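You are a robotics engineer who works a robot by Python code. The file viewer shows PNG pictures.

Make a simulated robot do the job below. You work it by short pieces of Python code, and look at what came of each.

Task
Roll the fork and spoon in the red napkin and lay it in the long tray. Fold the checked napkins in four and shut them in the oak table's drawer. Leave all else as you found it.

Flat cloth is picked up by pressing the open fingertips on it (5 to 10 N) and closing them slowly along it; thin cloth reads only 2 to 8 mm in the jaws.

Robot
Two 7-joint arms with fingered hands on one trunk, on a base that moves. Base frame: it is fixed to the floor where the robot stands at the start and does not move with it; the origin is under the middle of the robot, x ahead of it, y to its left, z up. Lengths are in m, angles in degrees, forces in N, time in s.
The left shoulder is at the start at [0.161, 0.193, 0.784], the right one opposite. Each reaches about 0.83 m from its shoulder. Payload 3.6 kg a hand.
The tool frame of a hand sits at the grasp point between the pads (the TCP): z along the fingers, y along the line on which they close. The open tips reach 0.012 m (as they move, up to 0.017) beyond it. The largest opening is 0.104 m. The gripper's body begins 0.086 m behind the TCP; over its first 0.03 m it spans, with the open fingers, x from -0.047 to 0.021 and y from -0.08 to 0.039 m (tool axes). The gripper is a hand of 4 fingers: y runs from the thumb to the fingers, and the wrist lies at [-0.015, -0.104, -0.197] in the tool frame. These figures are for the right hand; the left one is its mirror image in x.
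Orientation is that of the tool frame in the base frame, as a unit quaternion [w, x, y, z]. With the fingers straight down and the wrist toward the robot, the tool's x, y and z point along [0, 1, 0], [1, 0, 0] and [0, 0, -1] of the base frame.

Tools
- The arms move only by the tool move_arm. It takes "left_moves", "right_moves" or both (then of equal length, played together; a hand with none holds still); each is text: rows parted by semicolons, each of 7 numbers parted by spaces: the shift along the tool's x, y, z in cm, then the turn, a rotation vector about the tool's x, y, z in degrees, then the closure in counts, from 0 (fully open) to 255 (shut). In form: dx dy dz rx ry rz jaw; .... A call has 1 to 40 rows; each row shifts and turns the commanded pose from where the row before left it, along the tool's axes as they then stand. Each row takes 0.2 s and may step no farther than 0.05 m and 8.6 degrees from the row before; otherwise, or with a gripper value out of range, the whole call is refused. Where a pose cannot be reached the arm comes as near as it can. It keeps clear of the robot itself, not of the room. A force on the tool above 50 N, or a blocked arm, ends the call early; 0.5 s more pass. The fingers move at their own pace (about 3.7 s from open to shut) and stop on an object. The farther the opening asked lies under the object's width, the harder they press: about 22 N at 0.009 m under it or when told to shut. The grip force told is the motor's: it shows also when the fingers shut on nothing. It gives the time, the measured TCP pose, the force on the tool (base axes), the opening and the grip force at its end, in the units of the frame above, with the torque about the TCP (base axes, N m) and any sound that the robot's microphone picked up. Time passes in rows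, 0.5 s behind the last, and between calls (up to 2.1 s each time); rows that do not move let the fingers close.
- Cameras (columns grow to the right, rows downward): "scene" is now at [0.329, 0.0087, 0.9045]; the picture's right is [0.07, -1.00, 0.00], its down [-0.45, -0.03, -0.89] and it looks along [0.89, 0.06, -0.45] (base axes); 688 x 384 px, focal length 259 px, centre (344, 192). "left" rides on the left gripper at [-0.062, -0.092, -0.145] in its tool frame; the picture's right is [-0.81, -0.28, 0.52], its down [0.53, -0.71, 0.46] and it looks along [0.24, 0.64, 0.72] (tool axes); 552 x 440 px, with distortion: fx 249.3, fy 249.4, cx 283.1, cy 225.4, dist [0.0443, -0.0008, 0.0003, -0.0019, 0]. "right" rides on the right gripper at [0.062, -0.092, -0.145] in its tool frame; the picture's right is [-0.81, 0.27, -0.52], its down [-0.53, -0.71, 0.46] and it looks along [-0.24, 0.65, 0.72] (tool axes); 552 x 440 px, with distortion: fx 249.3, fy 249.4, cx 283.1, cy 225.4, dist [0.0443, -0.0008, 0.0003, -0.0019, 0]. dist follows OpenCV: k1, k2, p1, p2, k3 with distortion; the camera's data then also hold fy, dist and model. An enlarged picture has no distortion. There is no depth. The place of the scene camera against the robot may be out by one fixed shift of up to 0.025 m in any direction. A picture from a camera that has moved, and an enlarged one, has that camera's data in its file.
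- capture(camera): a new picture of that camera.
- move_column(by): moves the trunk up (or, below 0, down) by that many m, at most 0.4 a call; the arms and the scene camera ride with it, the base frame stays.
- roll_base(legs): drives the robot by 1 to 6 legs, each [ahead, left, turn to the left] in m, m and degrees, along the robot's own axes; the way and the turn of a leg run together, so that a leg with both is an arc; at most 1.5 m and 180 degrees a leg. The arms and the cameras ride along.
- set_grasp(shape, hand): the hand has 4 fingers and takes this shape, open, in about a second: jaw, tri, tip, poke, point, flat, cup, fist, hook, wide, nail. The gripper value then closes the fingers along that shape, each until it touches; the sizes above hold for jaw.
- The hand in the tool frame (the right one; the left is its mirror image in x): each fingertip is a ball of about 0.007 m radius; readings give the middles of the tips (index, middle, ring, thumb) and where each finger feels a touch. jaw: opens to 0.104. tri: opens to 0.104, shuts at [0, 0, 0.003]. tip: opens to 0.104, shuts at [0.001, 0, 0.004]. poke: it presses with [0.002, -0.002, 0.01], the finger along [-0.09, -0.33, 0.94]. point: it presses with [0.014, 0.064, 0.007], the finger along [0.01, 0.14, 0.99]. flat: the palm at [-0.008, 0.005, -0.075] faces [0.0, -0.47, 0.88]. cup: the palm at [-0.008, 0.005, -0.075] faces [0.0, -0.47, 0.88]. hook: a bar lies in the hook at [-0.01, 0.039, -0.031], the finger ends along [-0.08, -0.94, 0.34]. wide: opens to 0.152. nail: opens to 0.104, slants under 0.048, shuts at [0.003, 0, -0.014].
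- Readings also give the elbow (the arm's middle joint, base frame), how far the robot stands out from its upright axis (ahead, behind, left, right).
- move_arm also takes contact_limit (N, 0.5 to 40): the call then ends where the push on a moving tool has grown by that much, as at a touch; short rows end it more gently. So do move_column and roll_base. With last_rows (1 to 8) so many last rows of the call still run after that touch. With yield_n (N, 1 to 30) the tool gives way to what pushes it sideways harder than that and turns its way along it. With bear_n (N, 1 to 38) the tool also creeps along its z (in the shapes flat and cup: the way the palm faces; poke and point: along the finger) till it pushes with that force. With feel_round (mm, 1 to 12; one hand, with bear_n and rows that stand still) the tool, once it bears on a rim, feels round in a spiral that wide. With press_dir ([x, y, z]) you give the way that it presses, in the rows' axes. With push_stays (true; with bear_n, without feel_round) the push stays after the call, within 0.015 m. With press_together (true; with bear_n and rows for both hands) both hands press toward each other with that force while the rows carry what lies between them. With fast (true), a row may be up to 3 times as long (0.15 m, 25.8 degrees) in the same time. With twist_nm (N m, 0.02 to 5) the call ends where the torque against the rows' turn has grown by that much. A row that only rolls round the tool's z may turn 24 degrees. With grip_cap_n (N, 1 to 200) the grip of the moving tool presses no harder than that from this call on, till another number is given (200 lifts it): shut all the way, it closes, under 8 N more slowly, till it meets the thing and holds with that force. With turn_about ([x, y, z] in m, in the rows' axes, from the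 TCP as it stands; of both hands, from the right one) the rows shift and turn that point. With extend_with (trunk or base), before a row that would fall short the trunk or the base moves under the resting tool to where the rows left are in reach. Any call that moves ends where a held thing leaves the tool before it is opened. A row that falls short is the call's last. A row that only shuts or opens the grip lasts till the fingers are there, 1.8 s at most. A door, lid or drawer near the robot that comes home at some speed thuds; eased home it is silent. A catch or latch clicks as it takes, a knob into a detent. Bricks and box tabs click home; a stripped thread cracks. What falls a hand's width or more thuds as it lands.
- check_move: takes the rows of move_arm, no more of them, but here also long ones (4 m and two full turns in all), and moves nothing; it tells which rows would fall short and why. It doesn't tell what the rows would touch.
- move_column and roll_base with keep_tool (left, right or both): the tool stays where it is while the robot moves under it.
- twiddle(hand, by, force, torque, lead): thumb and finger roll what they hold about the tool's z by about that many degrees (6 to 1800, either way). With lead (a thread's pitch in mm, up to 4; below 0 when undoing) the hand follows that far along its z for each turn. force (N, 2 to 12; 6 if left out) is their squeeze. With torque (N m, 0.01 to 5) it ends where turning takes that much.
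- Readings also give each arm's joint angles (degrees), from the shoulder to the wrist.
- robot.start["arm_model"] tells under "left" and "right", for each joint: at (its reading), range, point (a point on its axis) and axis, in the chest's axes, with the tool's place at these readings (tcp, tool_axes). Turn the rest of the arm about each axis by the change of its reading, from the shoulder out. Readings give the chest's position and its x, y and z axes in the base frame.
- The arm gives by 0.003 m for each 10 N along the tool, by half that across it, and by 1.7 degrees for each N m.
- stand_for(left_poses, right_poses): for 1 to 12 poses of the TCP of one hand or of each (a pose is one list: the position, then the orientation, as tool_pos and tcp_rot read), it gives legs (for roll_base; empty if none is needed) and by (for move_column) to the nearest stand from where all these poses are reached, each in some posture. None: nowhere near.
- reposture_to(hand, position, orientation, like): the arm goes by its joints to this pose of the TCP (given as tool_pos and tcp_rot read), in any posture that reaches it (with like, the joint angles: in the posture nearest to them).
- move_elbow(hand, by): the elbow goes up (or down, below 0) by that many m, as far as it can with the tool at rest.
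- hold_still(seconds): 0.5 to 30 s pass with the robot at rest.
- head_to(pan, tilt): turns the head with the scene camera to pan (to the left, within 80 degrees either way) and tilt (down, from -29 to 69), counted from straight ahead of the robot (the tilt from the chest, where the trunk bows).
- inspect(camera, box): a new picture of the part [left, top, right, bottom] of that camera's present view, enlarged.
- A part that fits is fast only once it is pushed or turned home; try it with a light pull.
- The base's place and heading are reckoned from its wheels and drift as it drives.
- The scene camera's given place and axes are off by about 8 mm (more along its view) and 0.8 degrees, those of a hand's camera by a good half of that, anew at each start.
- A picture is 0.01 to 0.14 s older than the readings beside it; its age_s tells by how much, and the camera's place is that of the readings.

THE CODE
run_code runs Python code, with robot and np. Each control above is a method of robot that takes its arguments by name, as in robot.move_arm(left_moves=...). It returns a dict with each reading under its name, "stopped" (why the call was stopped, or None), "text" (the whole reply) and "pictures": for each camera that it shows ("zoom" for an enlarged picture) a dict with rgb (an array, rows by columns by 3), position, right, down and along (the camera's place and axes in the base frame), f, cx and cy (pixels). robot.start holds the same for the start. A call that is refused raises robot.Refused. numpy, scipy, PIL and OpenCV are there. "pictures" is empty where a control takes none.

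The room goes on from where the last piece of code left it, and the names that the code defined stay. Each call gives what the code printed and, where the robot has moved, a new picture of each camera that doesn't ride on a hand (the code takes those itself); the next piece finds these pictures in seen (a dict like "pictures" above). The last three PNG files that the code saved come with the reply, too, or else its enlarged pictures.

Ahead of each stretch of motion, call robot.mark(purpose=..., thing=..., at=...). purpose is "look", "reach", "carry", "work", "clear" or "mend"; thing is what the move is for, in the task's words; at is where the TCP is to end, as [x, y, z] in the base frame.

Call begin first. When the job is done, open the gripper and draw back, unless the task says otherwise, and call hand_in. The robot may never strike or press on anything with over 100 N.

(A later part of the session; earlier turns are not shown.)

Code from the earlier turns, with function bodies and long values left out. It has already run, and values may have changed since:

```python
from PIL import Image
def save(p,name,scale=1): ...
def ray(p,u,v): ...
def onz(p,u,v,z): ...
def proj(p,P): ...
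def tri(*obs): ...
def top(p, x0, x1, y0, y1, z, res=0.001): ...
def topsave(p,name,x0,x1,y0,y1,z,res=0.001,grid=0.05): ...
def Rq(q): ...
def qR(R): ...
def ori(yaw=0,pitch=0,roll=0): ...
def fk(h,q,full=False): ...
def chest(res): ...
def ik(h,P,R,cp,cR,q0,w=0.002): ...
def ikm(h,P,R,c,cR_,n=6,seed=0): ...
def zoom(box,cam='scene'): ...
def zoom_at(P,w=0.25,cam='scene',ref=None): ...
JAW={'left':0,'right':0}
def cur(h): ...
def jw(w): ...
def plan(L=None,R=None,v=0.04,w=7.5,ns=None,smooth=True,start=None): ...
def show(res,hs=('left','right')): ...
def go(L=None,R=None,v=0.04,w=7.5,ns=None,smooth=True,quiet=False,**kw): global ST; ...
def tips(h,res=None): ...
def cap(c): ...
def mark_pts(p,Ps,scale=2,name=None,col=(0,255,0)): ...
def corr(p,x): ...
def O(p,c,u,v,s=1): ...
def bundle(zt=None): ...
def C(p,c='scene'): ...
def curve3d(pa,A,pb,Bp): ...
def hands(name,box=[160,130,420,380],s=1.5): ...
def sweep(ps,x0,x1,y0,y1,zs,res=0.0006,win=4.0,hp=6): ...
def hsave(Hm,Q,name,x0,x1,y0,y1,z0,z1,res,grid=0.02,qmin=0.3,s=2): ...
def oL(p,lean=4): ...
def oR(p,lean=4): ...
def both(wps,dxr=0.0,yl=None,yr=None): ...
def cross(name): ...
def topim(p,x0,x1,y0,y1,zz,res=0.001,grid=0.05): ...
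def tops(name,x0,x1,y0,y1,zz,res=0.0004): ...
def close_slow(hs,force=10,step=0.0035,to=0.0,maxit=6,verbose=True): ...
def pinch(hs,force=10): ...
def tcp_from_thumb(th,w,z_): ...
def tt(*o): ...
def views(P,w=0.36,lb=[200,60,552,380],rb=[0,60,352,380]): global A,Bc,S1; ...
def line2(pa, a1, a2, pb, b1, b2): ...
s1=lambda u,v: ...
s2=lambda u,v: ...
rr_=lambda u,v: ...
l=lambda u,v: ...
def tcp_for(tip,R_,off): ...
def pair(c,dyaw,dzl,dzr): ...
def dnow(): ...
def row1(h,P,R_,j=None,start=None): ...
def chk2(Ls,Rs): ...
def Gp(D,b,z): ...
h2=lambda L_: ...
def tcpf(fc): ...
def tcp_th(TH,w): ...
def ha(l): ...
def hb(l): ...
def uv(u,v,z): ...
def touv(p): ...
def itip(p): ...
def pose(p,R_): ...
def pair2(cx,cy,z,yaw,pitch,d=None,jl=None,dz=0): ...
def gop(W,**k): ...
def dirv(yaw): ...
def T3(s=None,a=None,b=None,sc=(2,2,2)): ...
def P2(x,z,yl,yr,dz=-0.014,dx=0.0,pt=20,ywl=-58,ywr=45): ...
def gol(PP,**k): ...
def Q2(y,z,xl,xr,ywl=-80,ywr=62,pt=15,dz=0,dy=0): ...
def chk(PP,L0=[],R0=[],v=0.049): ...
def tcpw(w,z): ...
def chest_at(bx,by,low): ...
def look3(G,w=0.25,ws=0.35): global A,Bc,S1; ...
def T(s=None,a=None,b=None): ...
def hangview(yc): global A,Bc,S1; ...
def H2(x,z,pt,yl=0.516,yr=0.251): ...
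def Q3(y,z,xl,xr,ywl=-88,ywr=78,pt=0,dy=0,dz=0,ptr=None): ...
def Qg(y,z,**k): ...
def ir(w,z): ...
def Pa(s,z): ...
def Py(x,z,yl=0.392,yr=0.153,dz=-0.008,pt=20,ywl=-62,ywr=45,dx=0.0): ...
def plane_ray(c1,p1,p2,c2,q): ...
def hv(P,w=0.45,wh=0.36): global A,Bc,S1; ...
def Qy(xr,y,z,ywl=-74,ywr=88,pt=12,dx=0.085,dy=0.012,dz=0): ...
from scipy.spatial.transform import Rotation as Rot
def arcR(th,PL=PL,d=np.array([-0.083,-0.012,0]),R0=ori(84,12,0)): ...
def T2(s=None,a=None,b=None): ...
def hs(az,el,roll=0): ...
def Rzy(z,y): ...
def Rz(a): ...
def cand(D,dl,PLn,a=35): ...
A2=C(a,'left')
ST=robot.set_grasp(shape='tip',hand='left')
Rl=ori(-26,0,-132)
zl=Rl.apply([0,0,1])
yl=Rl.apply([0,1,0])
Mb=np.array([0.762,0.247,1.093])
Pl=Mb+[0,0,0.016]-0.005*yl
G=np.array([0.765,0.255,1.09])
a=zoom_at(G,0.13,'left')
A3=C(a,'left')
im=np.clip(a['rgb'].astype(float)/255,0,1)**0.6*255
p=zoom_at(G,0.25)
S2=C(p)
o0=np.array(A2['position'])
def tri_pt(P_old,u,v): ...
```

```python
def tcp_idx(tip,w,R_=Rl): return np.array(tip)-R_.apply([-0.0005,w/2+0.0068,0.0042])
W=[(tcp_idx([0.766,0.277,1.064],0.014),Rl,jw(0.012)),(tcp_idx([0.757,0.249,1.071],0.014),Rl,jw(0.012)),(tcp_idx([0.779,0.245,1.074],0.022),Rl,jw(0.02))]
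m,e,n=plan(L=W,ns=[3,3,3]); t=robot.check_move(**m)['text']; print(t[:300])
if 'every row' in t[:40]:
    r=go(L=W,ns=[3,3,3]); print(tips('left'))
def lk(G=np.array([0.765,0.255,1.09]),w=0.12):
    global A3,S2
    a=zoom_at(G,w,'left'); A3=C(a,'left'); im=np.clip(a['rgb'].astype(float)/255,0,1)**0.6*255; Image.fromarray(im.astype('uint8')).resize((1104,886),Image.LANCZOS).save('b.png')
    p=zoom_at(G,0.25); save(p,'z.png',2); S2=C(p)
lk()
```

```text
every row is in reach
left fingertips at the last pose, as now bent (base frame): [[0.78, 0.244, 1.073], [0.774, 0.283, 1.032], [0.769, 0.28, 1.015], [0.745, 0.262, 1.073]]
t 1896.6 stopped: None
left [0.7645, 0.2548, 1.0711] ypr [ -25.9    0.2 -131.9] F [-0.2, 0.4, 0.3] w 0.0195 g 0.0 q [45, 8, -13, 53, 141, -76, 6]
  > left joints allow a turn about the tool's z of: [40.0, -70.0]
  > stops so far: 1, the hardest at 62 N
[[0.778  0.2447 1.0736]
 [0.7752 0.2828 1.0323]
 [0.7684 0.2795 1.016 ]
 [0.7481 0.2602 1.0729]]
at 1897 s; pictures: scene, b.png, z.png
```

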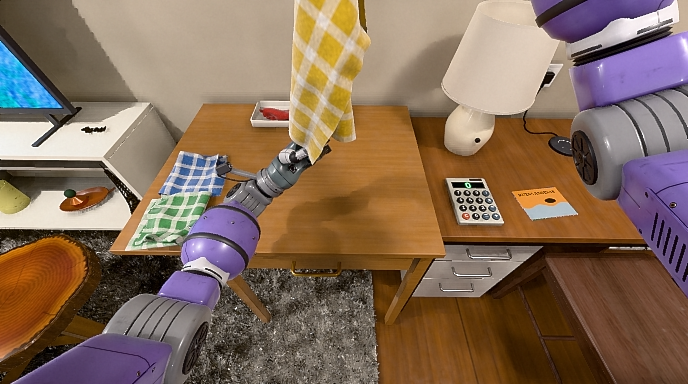

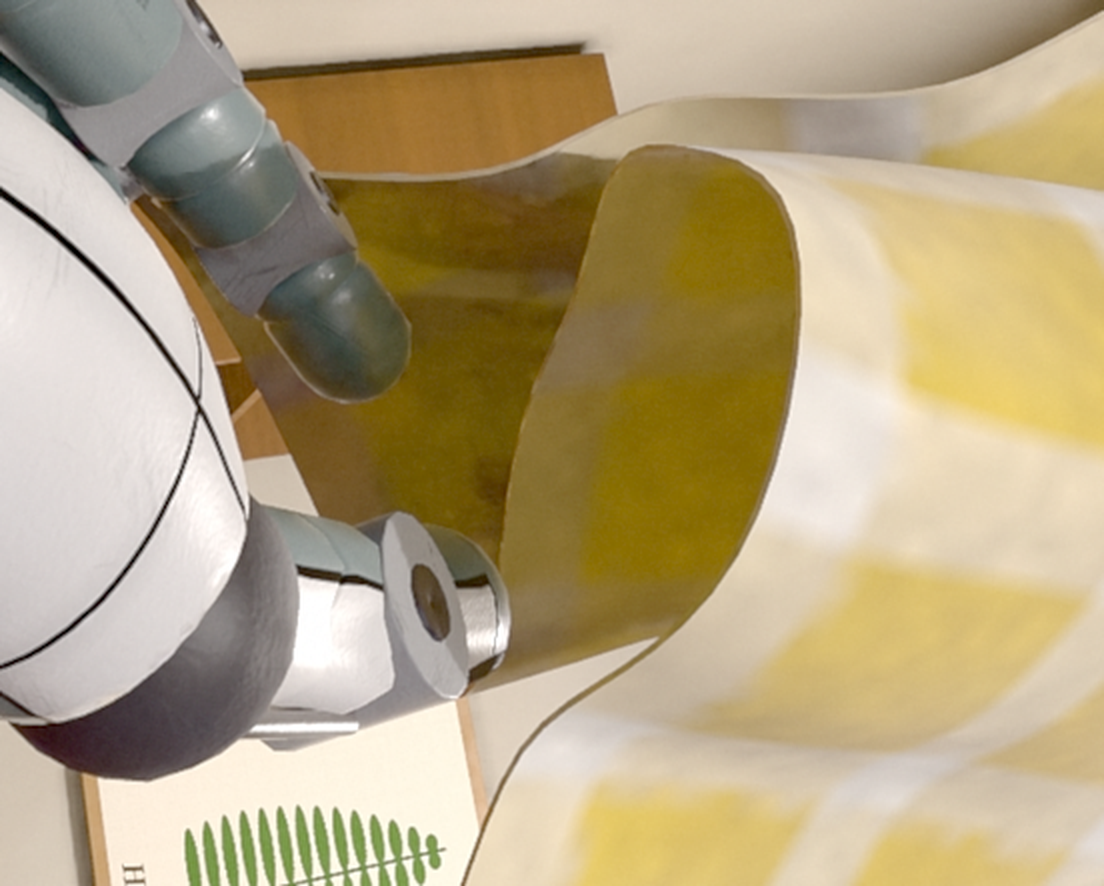

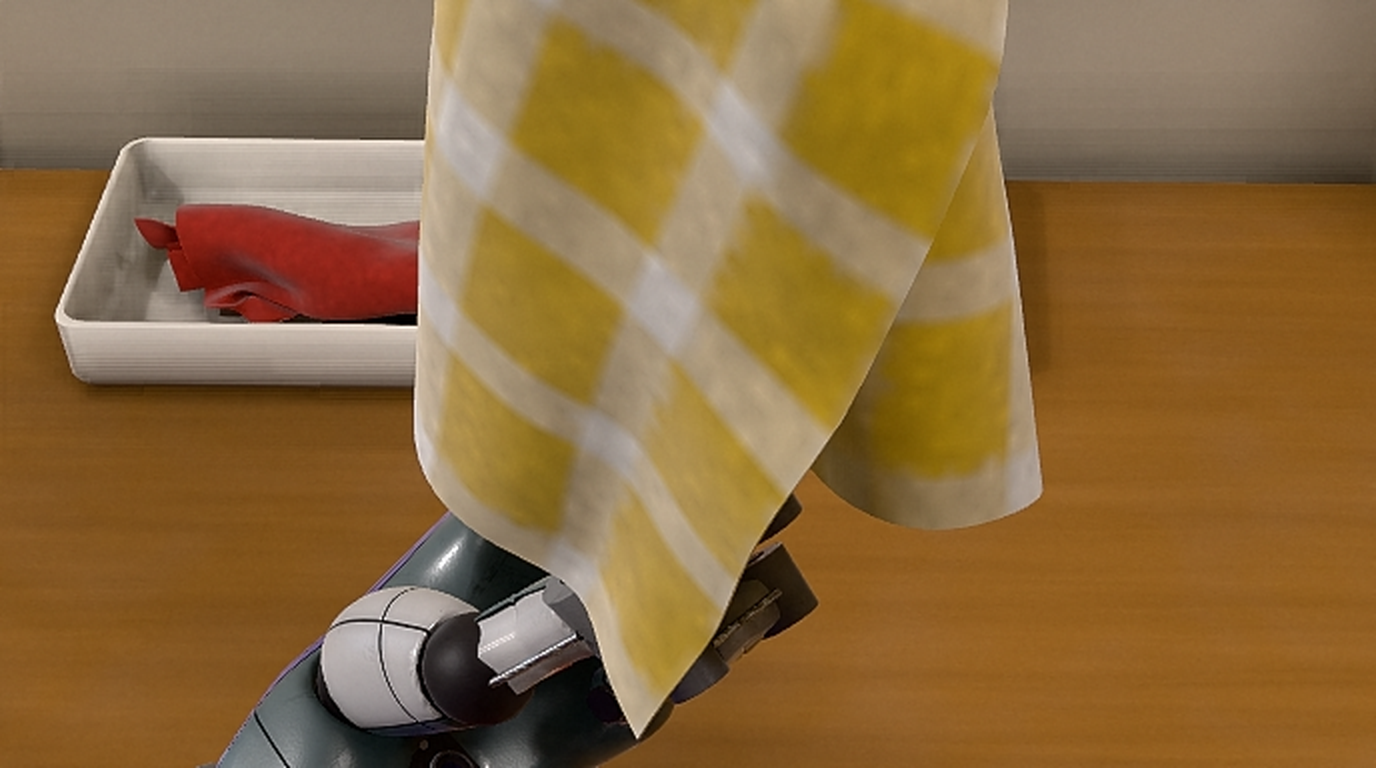

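```python
c4n=onz(A3,568/2,315/2,1.092); c4f=onz(A3,533/2,392/2,1.092); print(np.round(c4n,4),np.round(c4f,4))
Pl=c4f+np.array([0,0,0.0165])-Rl.apply([0,0,0.0035])+0.001*yl
r=go(L=[(Pl,Rl,None)],ns=[5]); print(tips('left')); lk(G=Pl,w=0.10)
```

```text
[0.7721 0.2675 1.092 ] [0.7668 0.2533 1.092 ]
t 1899.3 stopped: None
left [0.7691, 0.2559, 1.1056] ypr [ -26.    -0.3 -131.9] F [0.6, 0.5, 0.0] w 0.0195 g 0.1 q [44, 10, -13, 61, 140, -71, 12]
  > left joints allow a turn about the tool's z of: [50.0, -80.0]
  > stops so far: 1, the hardest at 62 N
[[0.7826 0.2458 1.108 ]
 [0.7796 0.284  1.0669]
 [0.7727 0.2808 1.0506]
 [0.7527 0.2613 1.1076]]
at 1899 s; pictures: scene, b.png, z.png
```

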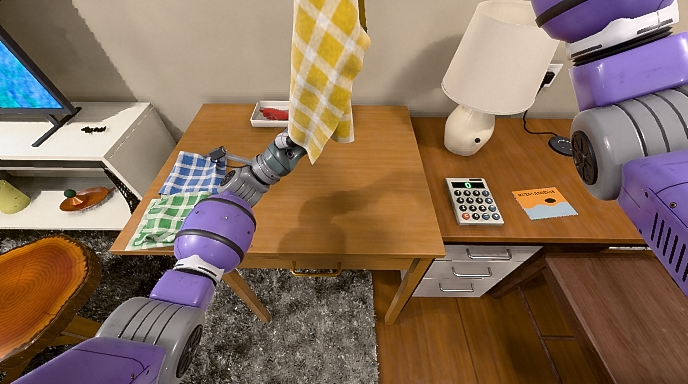

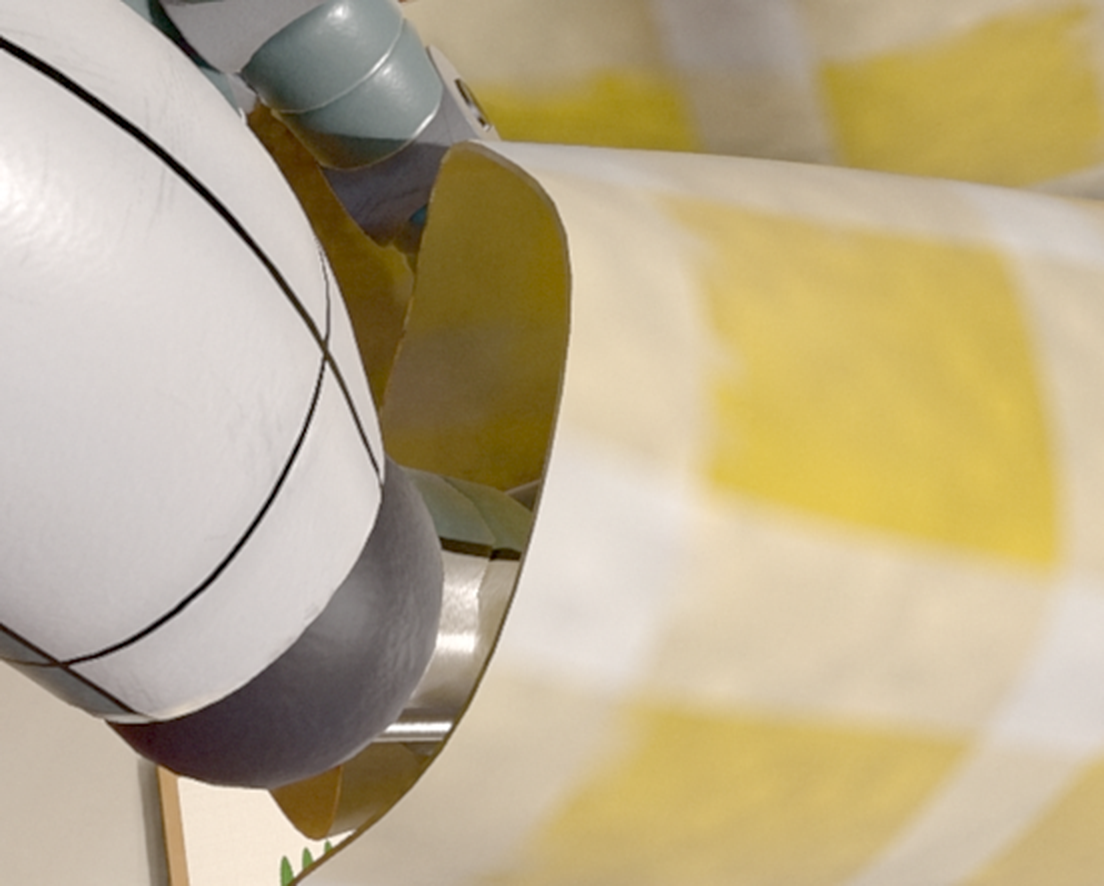

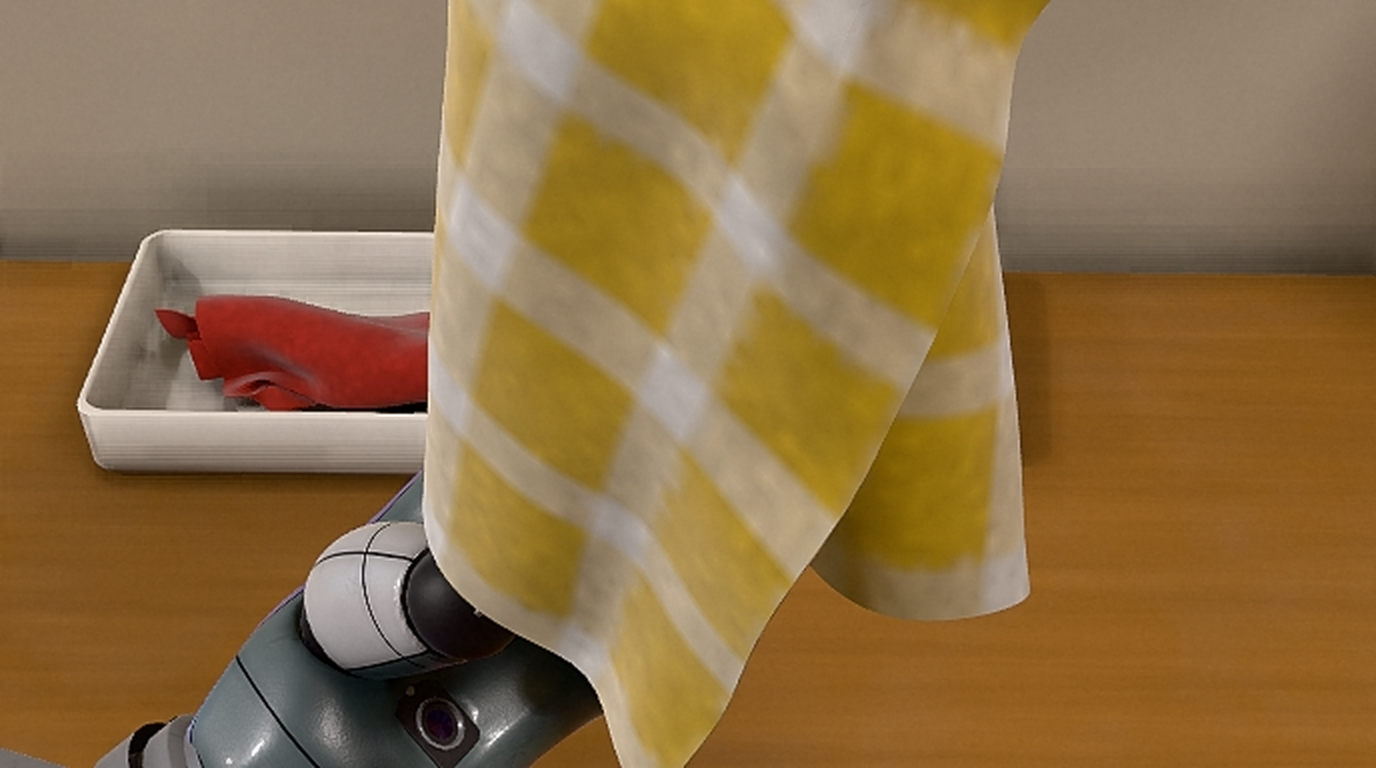

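```python
print(np.round(onz(A3,406/2,330/2,1.092),4),np.round(onz(A3,386/2,420/2,1.092),4))
r=go(L=[(None,None,255),(None,None,255)],ns=[4,3],smooth=False,grip_cap_n=20); print(ST['left_fingertips']); print(tips('left')); lk(G=Pl,w=0.10)
```

```text
[0.7725 0.2772 1.092 ] [0.7674 0.264  1.092 ]
t 1901.9 stopped: None
left [0.7692, 0.256, 1.1055] ypr [ -26.1   -0.3 -132.1] F [0.5, 0.5, 0.0] w 0.0063 g 19.7 q [44, 10, -13, 61, 140, -71, 12]
  > left_mean force: [0.48, 0.52, -0.08]
  > right_mean force: [0.25, -1.02, -0.05]
  > left joints allow a turn about the tool's z of: [50.0, -80.0]
  > stops so far: 1, the hardest at 62 N
[[-0.0023, 0.006, 0.003], [0.009, -0.003, -0.0579], [0.0245, -0.0041, -0.066], [-0.0011, -0.0074, 0.0023]]
[[0.7743 0.2527 1.1092]
 [0.7825 0.2906 1.06  ]
 [0.7795 0.2872 1.0431]
 [0.7621 0.2584 1.1079]]
at 1903 s; pictures: scene, b.png, z.png
```

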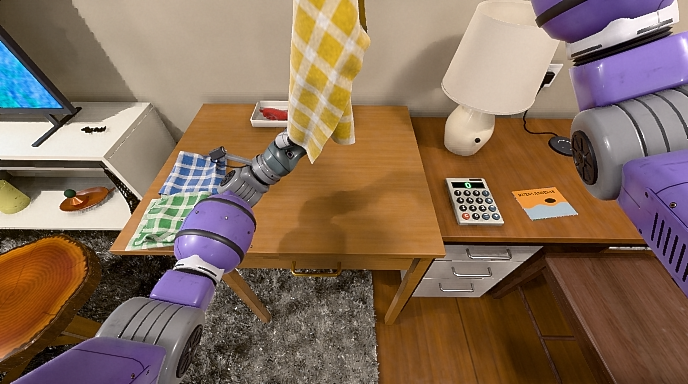

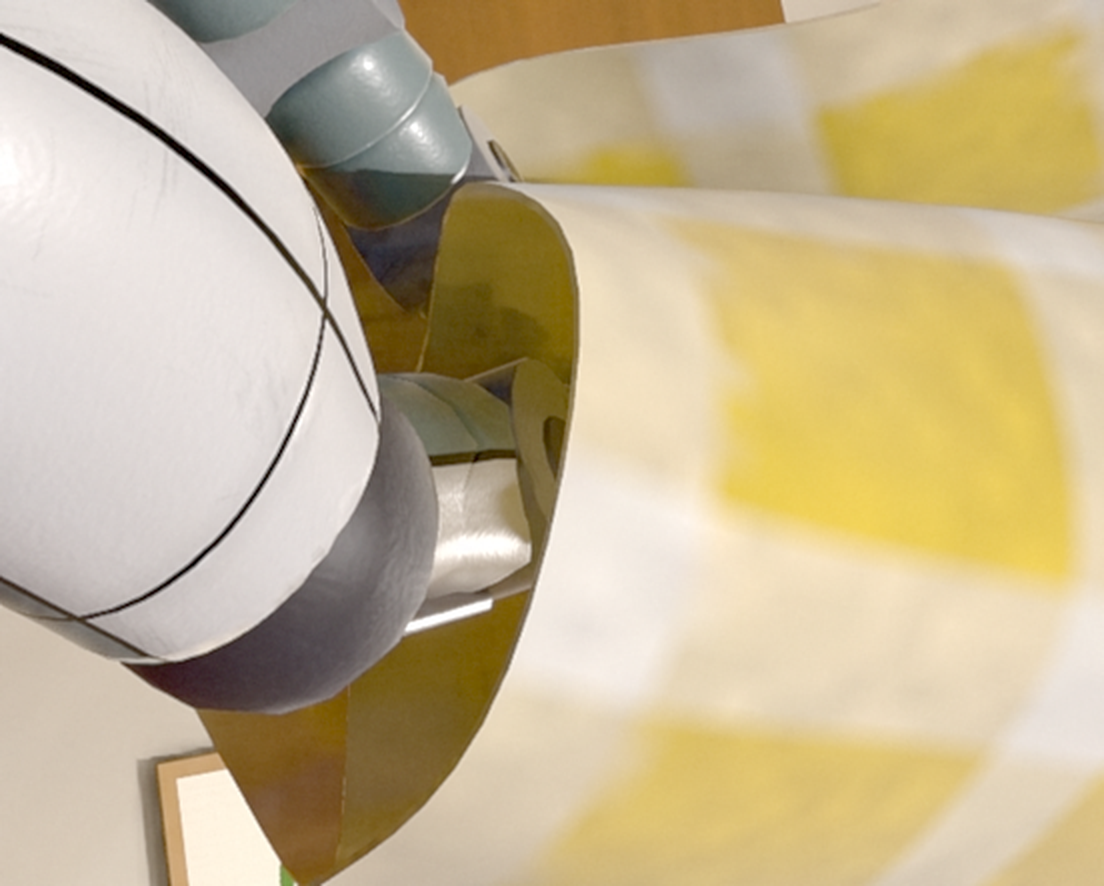

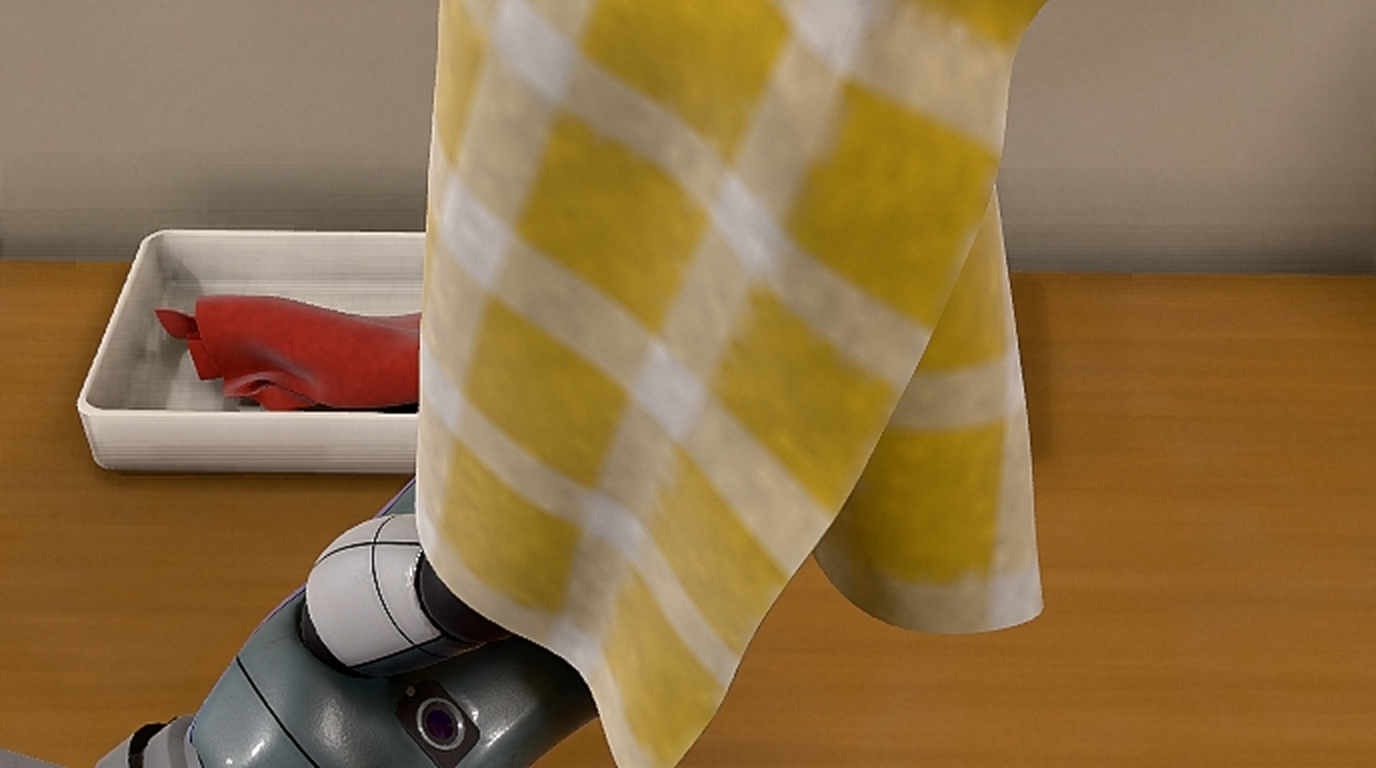

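```python
robot.mark(purpose='work',thing='yellow checked napkin',at=[0.76,0.43,1.08])
PP=[(([0.765,0.385,1.10],ori(-15,10,-85),None),([0.76,0.195,1.295],ori(75,52,0),None)),
    (([0.76,0.43,1.08],ori(-52,50,0),None),([0.76,0.156,1.08],ori(57,48,0),None))]
def pathd(PP,ns):
    m,e,n=plan([p[0] for p in PP],[p[1] for p in PP],ns=ns); out={}
    for h in ('left','right'):
        p,R_=cur(h); pts=[]
        for row in m[h+'_moves'].split(';'):
            v=np.array(row.split(),float); p=p+R_.apply(v[:3]/100); R_=R_*Rot.from_rotvec(np.radians(v[3:6])); pts.append(p)
        out[h]=np.array(pts)
    return np.round(np.linalg.norm(out['left']-out['right'],axis=1),3)
d=pathd(PP,[7,10]); print(d)
if d.max()<0.281:
    r=gol(PP,ns=[7,10]); print(ST['left_fingertips'],ST['right_fingertips'])
    hv([0.765,0.295,1.0],0.55,0.42)
```

```text
[0.273 0.27  0.269 0.27  0.272 0.273 0.272 0.271 0.269 0.268 0.268 0.268 0.268 0.269 0.27  0.271 0.272 0.274]
t 1906.9 stopped: None
left [0.7596, 0.4301, 1.0802] ypr [-52.3  50.1   0.3] F [0.8, 0.5, 0.4] w 0.0041 g 20.1 q [30, 36, 7, 98, 107, -59, -60]
right [0.76, 0.1573, 1.0795] ypr [56.8 48.1  0.2] F [0.5, -0.8, 0.0] w 0.0028 g 20.7 q [41, 39, -25, 110, 90, -34, -39]
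  > left joints allow a turn about the tool's z of: [140.0, -190.0]
  > right joints allow a turn about the tool's z of: [130.0, -170.0]
  > stops so far: 1, the hardest at 62 N
[[-0.0023, 0.006, 0.003], [0.009, -0.003, -0.0579], [0.0245, -0.0041, -0.066], [-0.0011, -0.0074, 0.0023]] [[0.0073, 0.008, 0.0035], [-0.0102, 0.0064, 0.0021], [-0.0277, 0.0035, -0.0001], [0.0004, -0.0012, -0.0002]]
at 1908 s; pictures: scene, z.png, h.png
```

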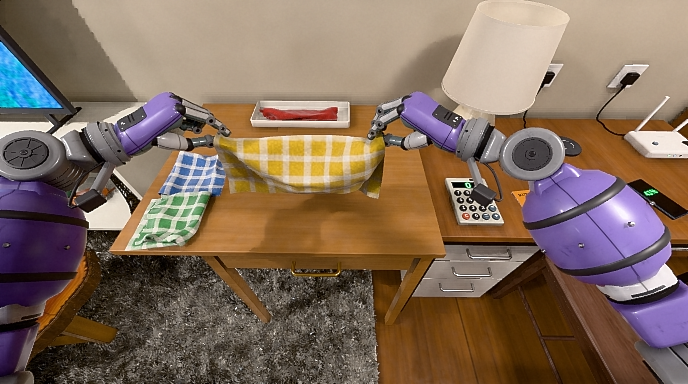

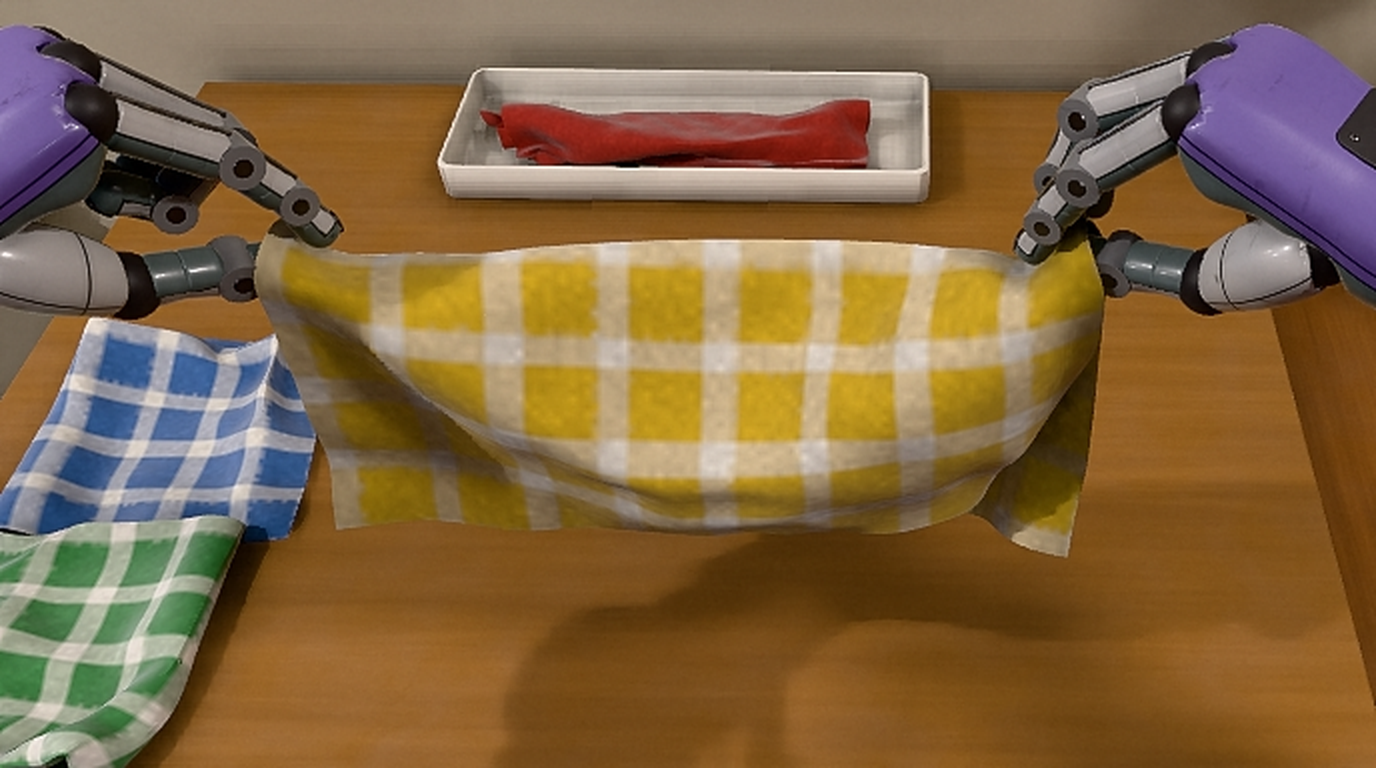

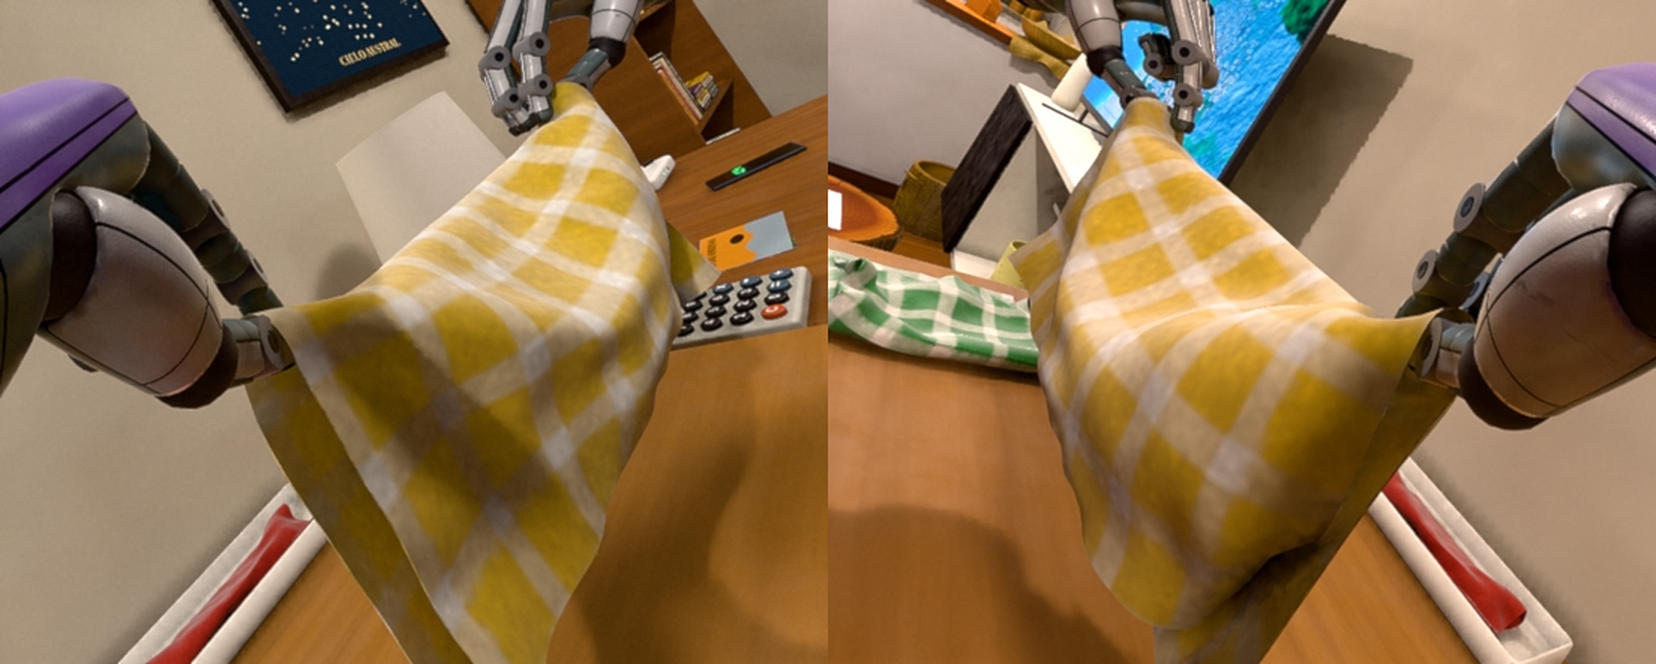

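```python
a=cap('left'); b=cap('right'); A,Bc=C(a,'left'),C(b,'right')
im=Image.fromarray(np.hstack([a['rgb'],b['rgb']]).astype('uint8')); im.resize((int(im.width*1.5),int(im.height*1.5)),Image.LANCZOS).save('h.png')
a=zoom_at([0.76,0.42,0.95],0.2,'left'); A2=C(a,'left'); save(a,'a.png',2)
b=zoom_at([0.76,0.16,0.95],0.2,'right'); B2=C(b,'right'); save(b,'b.png',2)
```

```text
at 1912 s; pictures: h.png, a.png, b.png
```

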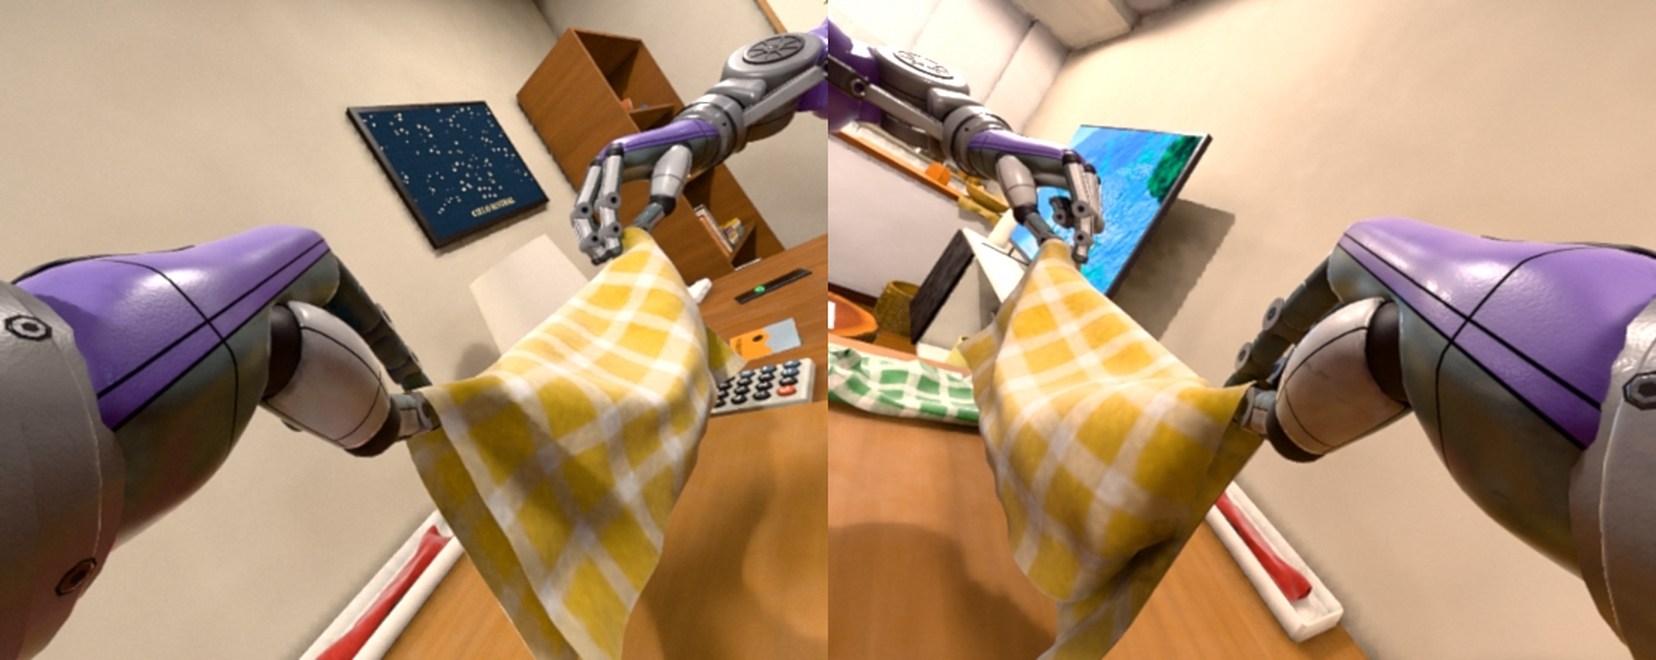

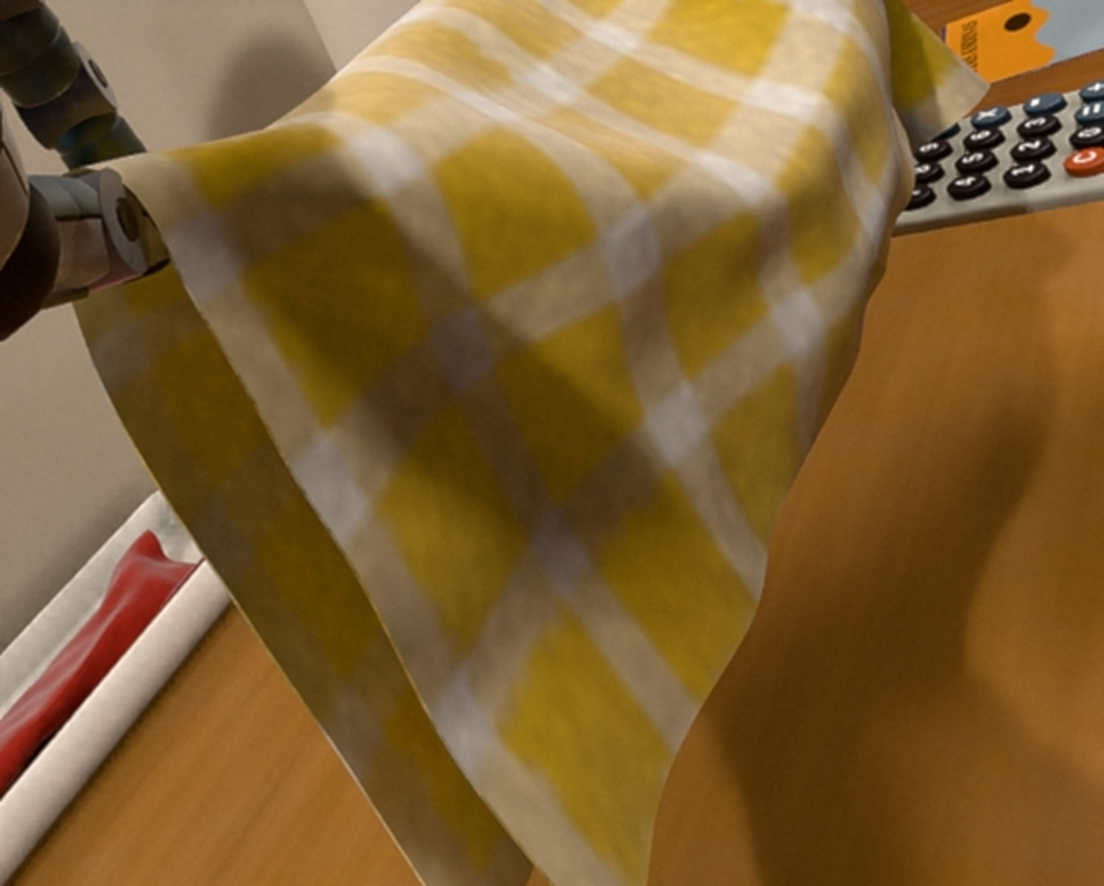

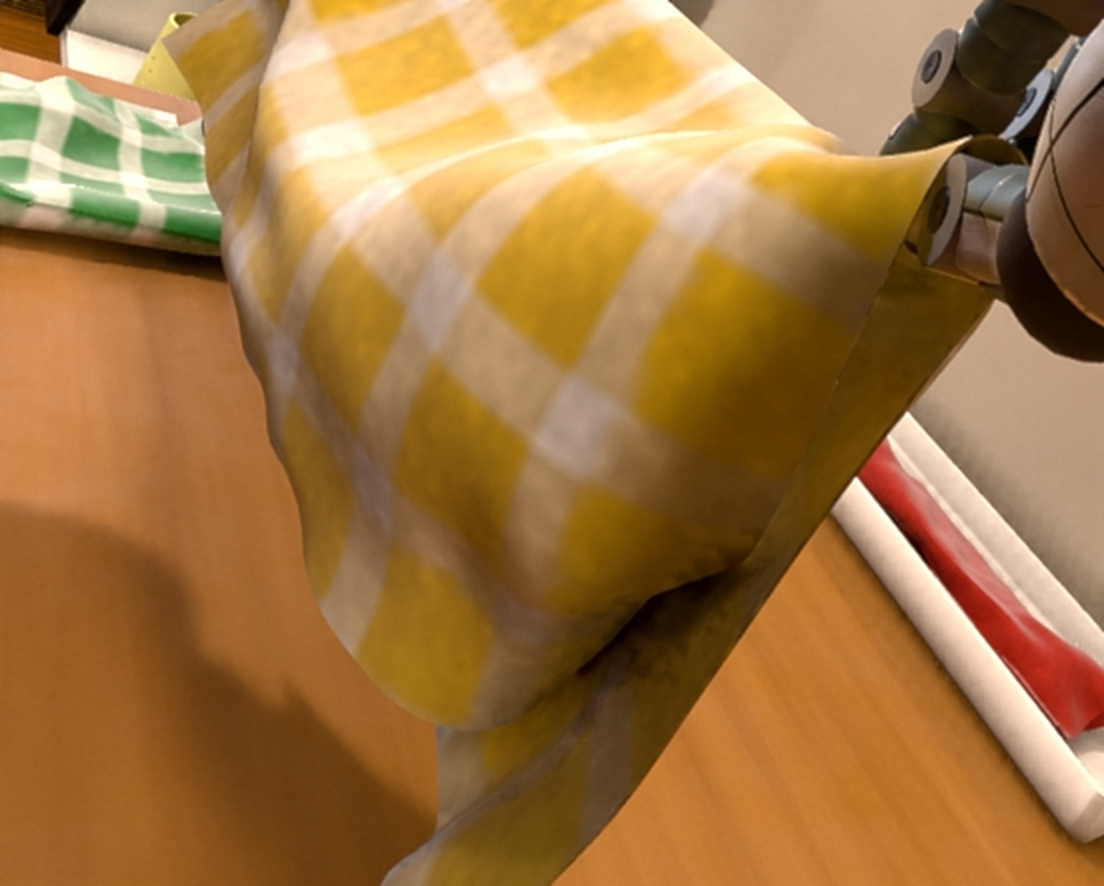

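```python
print('back right',T((1068,555),(745,362)),'front left',T((337,529),None,(958,343)))
print('front hem c', T((720,530),(700,420)), T((978,513),None,(1045,598)))
```

```text
back right ([0.7336, 0.1429, 0.9385], [0.0022, 0.0022]) front left ([0.7237, 0.4458, 0.961], [0.0007, 0.0007])
front hem c ([0.7215, 0.2874, 0.9687], [0.0026, 0.0026]) ([0.7397, 0.1821, 0.956], [0.0006, 0.0006])
at 1912 s; pictures: none, as the robot has not moved
```

```python
def rows_for(h,deltas,jaw=None):
    p,R_=cur(h); return '; '.join('%.3f %.3f %.3f 0 0 0 %d'%(*(R_.inv().apply(np.array(d))*100),JAW[h] if jaw is None else jaw) for d in deltas)
dl=[[0,0.003,0.02],[0,0,0.03],[0,0,0],[0,0,-0.14],[0,0,0],[0,0,0]]; dr=[[0,-0.003,0.02]]+dl[1:]
ST=robot.move_arm(left_moves=rows_for('left',dl),right_moves=rows_for('right',dr),fast=True); show(ST); print(ST['left_fingertips'],ST['right_fingertips'])
hv([0.755,0.295,0.91],0.5,0.42)
```

```text
t 1915.2 stopped: None
left [0.7597, 0.4315, 0.9892] ypr [-51.9  50.3  -0.1] F [0.2, 0.7, 0.4] w 0.0041 g 19.8 q [26, 30, 7, 87, 110, -62, -77]
right [0.7605, 0.1546, 0.9897] ypr [57.  48.2  0.2] F [0.1, -0.9, 0.0] w 0.0028 g 19.8 q [32, 32, -23, 99, 102, -35, -64]
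  > left_mean force: [0.43, 0.93, -1.13]
  > right_mean force: [0.37, -1.44, -0.93]
  > left joints allow a turn about the tool's z of: [130.0, -40.0]
  > right joints allow a turn about the tool's z of: [10.0, -170.0]
  > stops so far: 1, the hardest at 62 N
[[-0.0023, 0.006, 0.003], [0.009, -0.003, -0.0579], [0.0245, -0.0041, -0.066], [-0.0011, -0.0074, 0.0023]] [[0.0073, 0.008, 0.0035], [-0.0102, 0.0064, 0.0021], [-0.0277, 0.0035, -0.0001], [0.0004, -0.0012, -0.0002]]
at 1916 s; pictures: scene, z.png, h.png
```

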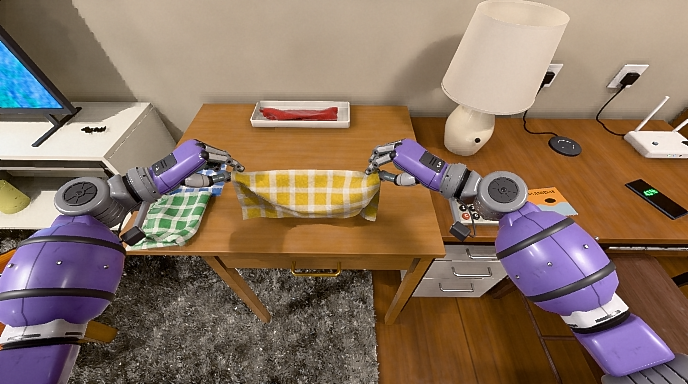

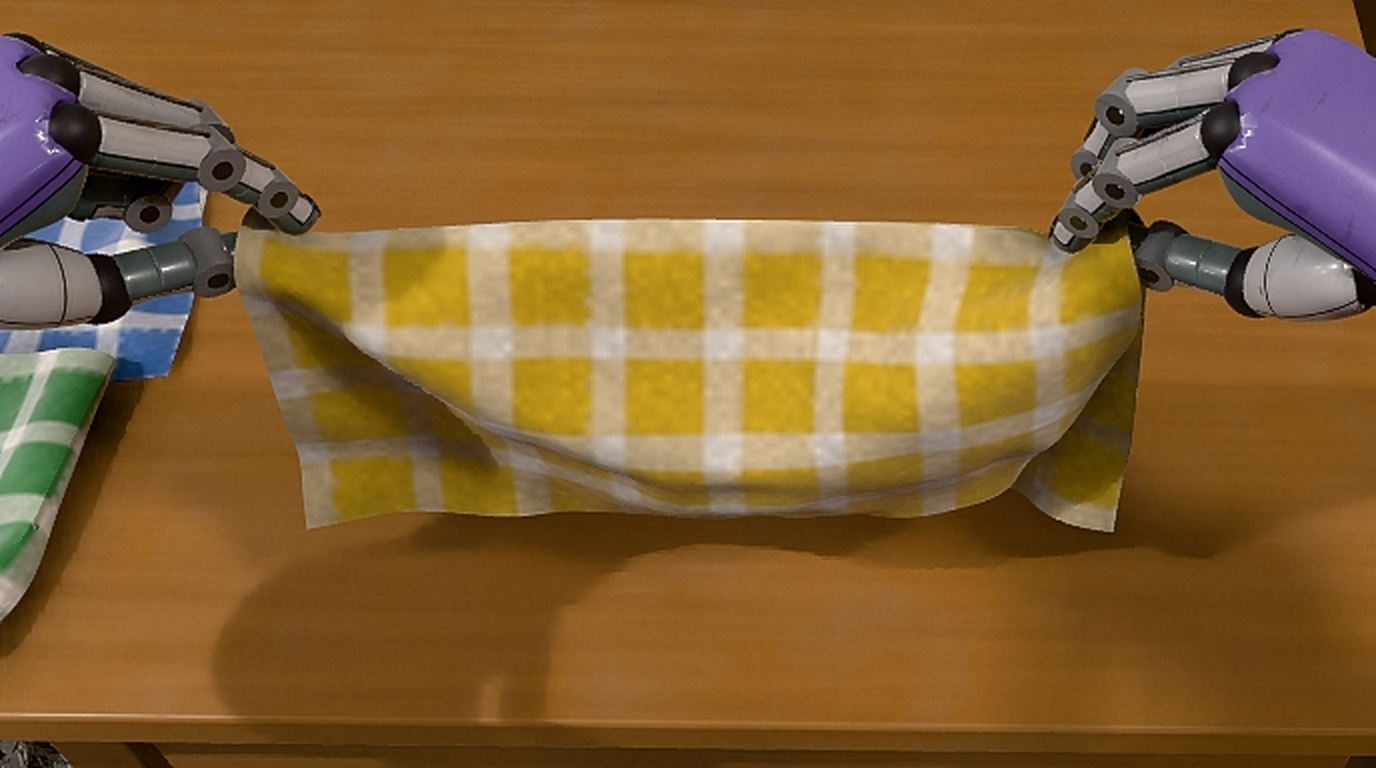

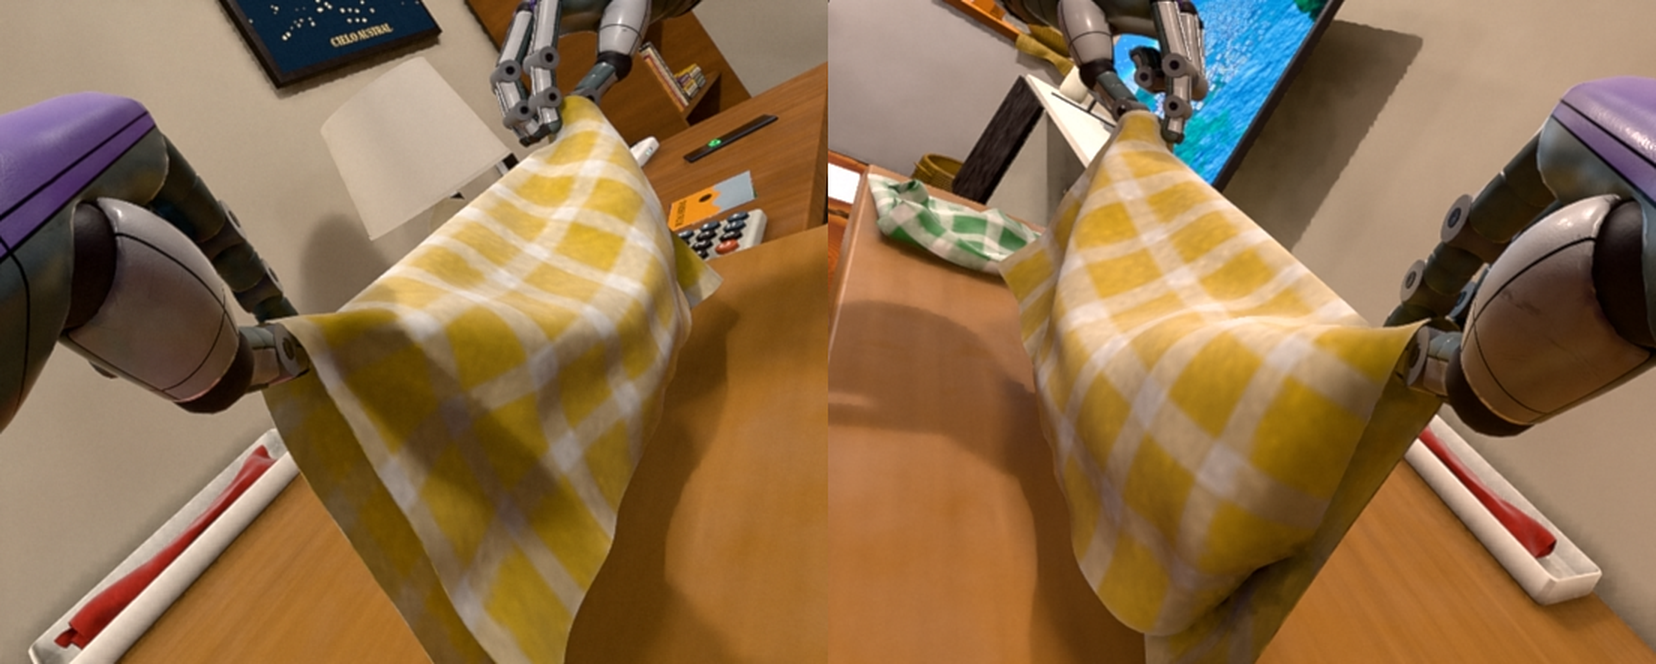

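```python
robot.mark(purpose='mend',thing='yellow checked napkin',at=[0.76,0.156,1.0])
R0=cur('right')[1]
def twR(a,R0=ori(57,48,0)): return Rot.from_rotvec(np.radians([0,a,0]))*R0
for a in (60,90,110): print(a,np.round(twR(a).apply([0,1,0]),2),np.round(twR(a).apply([0,0,1]),2),np.round(twR(a).apply([-0.015,-0.104,-0.197]),2))
W=[([0.76,0.157,1.0],twR(50),None),([0.76,0.157,1.0],twR(100),None)]
m,e,n=plan(R=W); t=robot.check_move(**m)['text']; print(t[:400])
if 'every row' in t[:40]:
    r=go(R=W); print(ST['right_fingertips']); hv([0.755,0.27,0.91],0.5,0.42)
```

```text
60 [0.83 0.56 0.06] [-0.38  0.62 -0.69] [-0.01 -0.19  0.12]
90 [ 0.74  0.56 -0.36] [-0.67  0.62 -0.4 ] [ 0.05 -0.19  0.11]
110 [ 0.57  0.56 -0.6 ] [-0.77  0.62 -0.15] [ 0.09 -0.19  0.08]
every row is in reach
right fingertips at the last pose, as now bent (base frame): [[0.763, 0.166, 1.001], [0.761, 0.155, 0.987], [0.758, 0.143, 0.975], [0.759, 0.156, 1.001]]
t 1919.8 stopped: None
right [0.7596, 0.1565, 1.0004] ypr [ 40.  -29.4  70.9] F [0.1, -1.1, 0.1] w 0.0018 g 19.9 q [73, 22, -45, 48, 106, -88, 15]
  > right joints allow a turn about the tool's z of: [60.0, -30.0]
  > stops so far: 1, the hardest at 62 N
[[0.0081, 0.0072, 0.0044], [-0.0102, 0.0064, 0.0021], [-0.0284, 0.0032, -0.0007], [0.0004, -0.0012, -0.0002]]
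at 1921 s; pictures: scene, z.png, h.png
```

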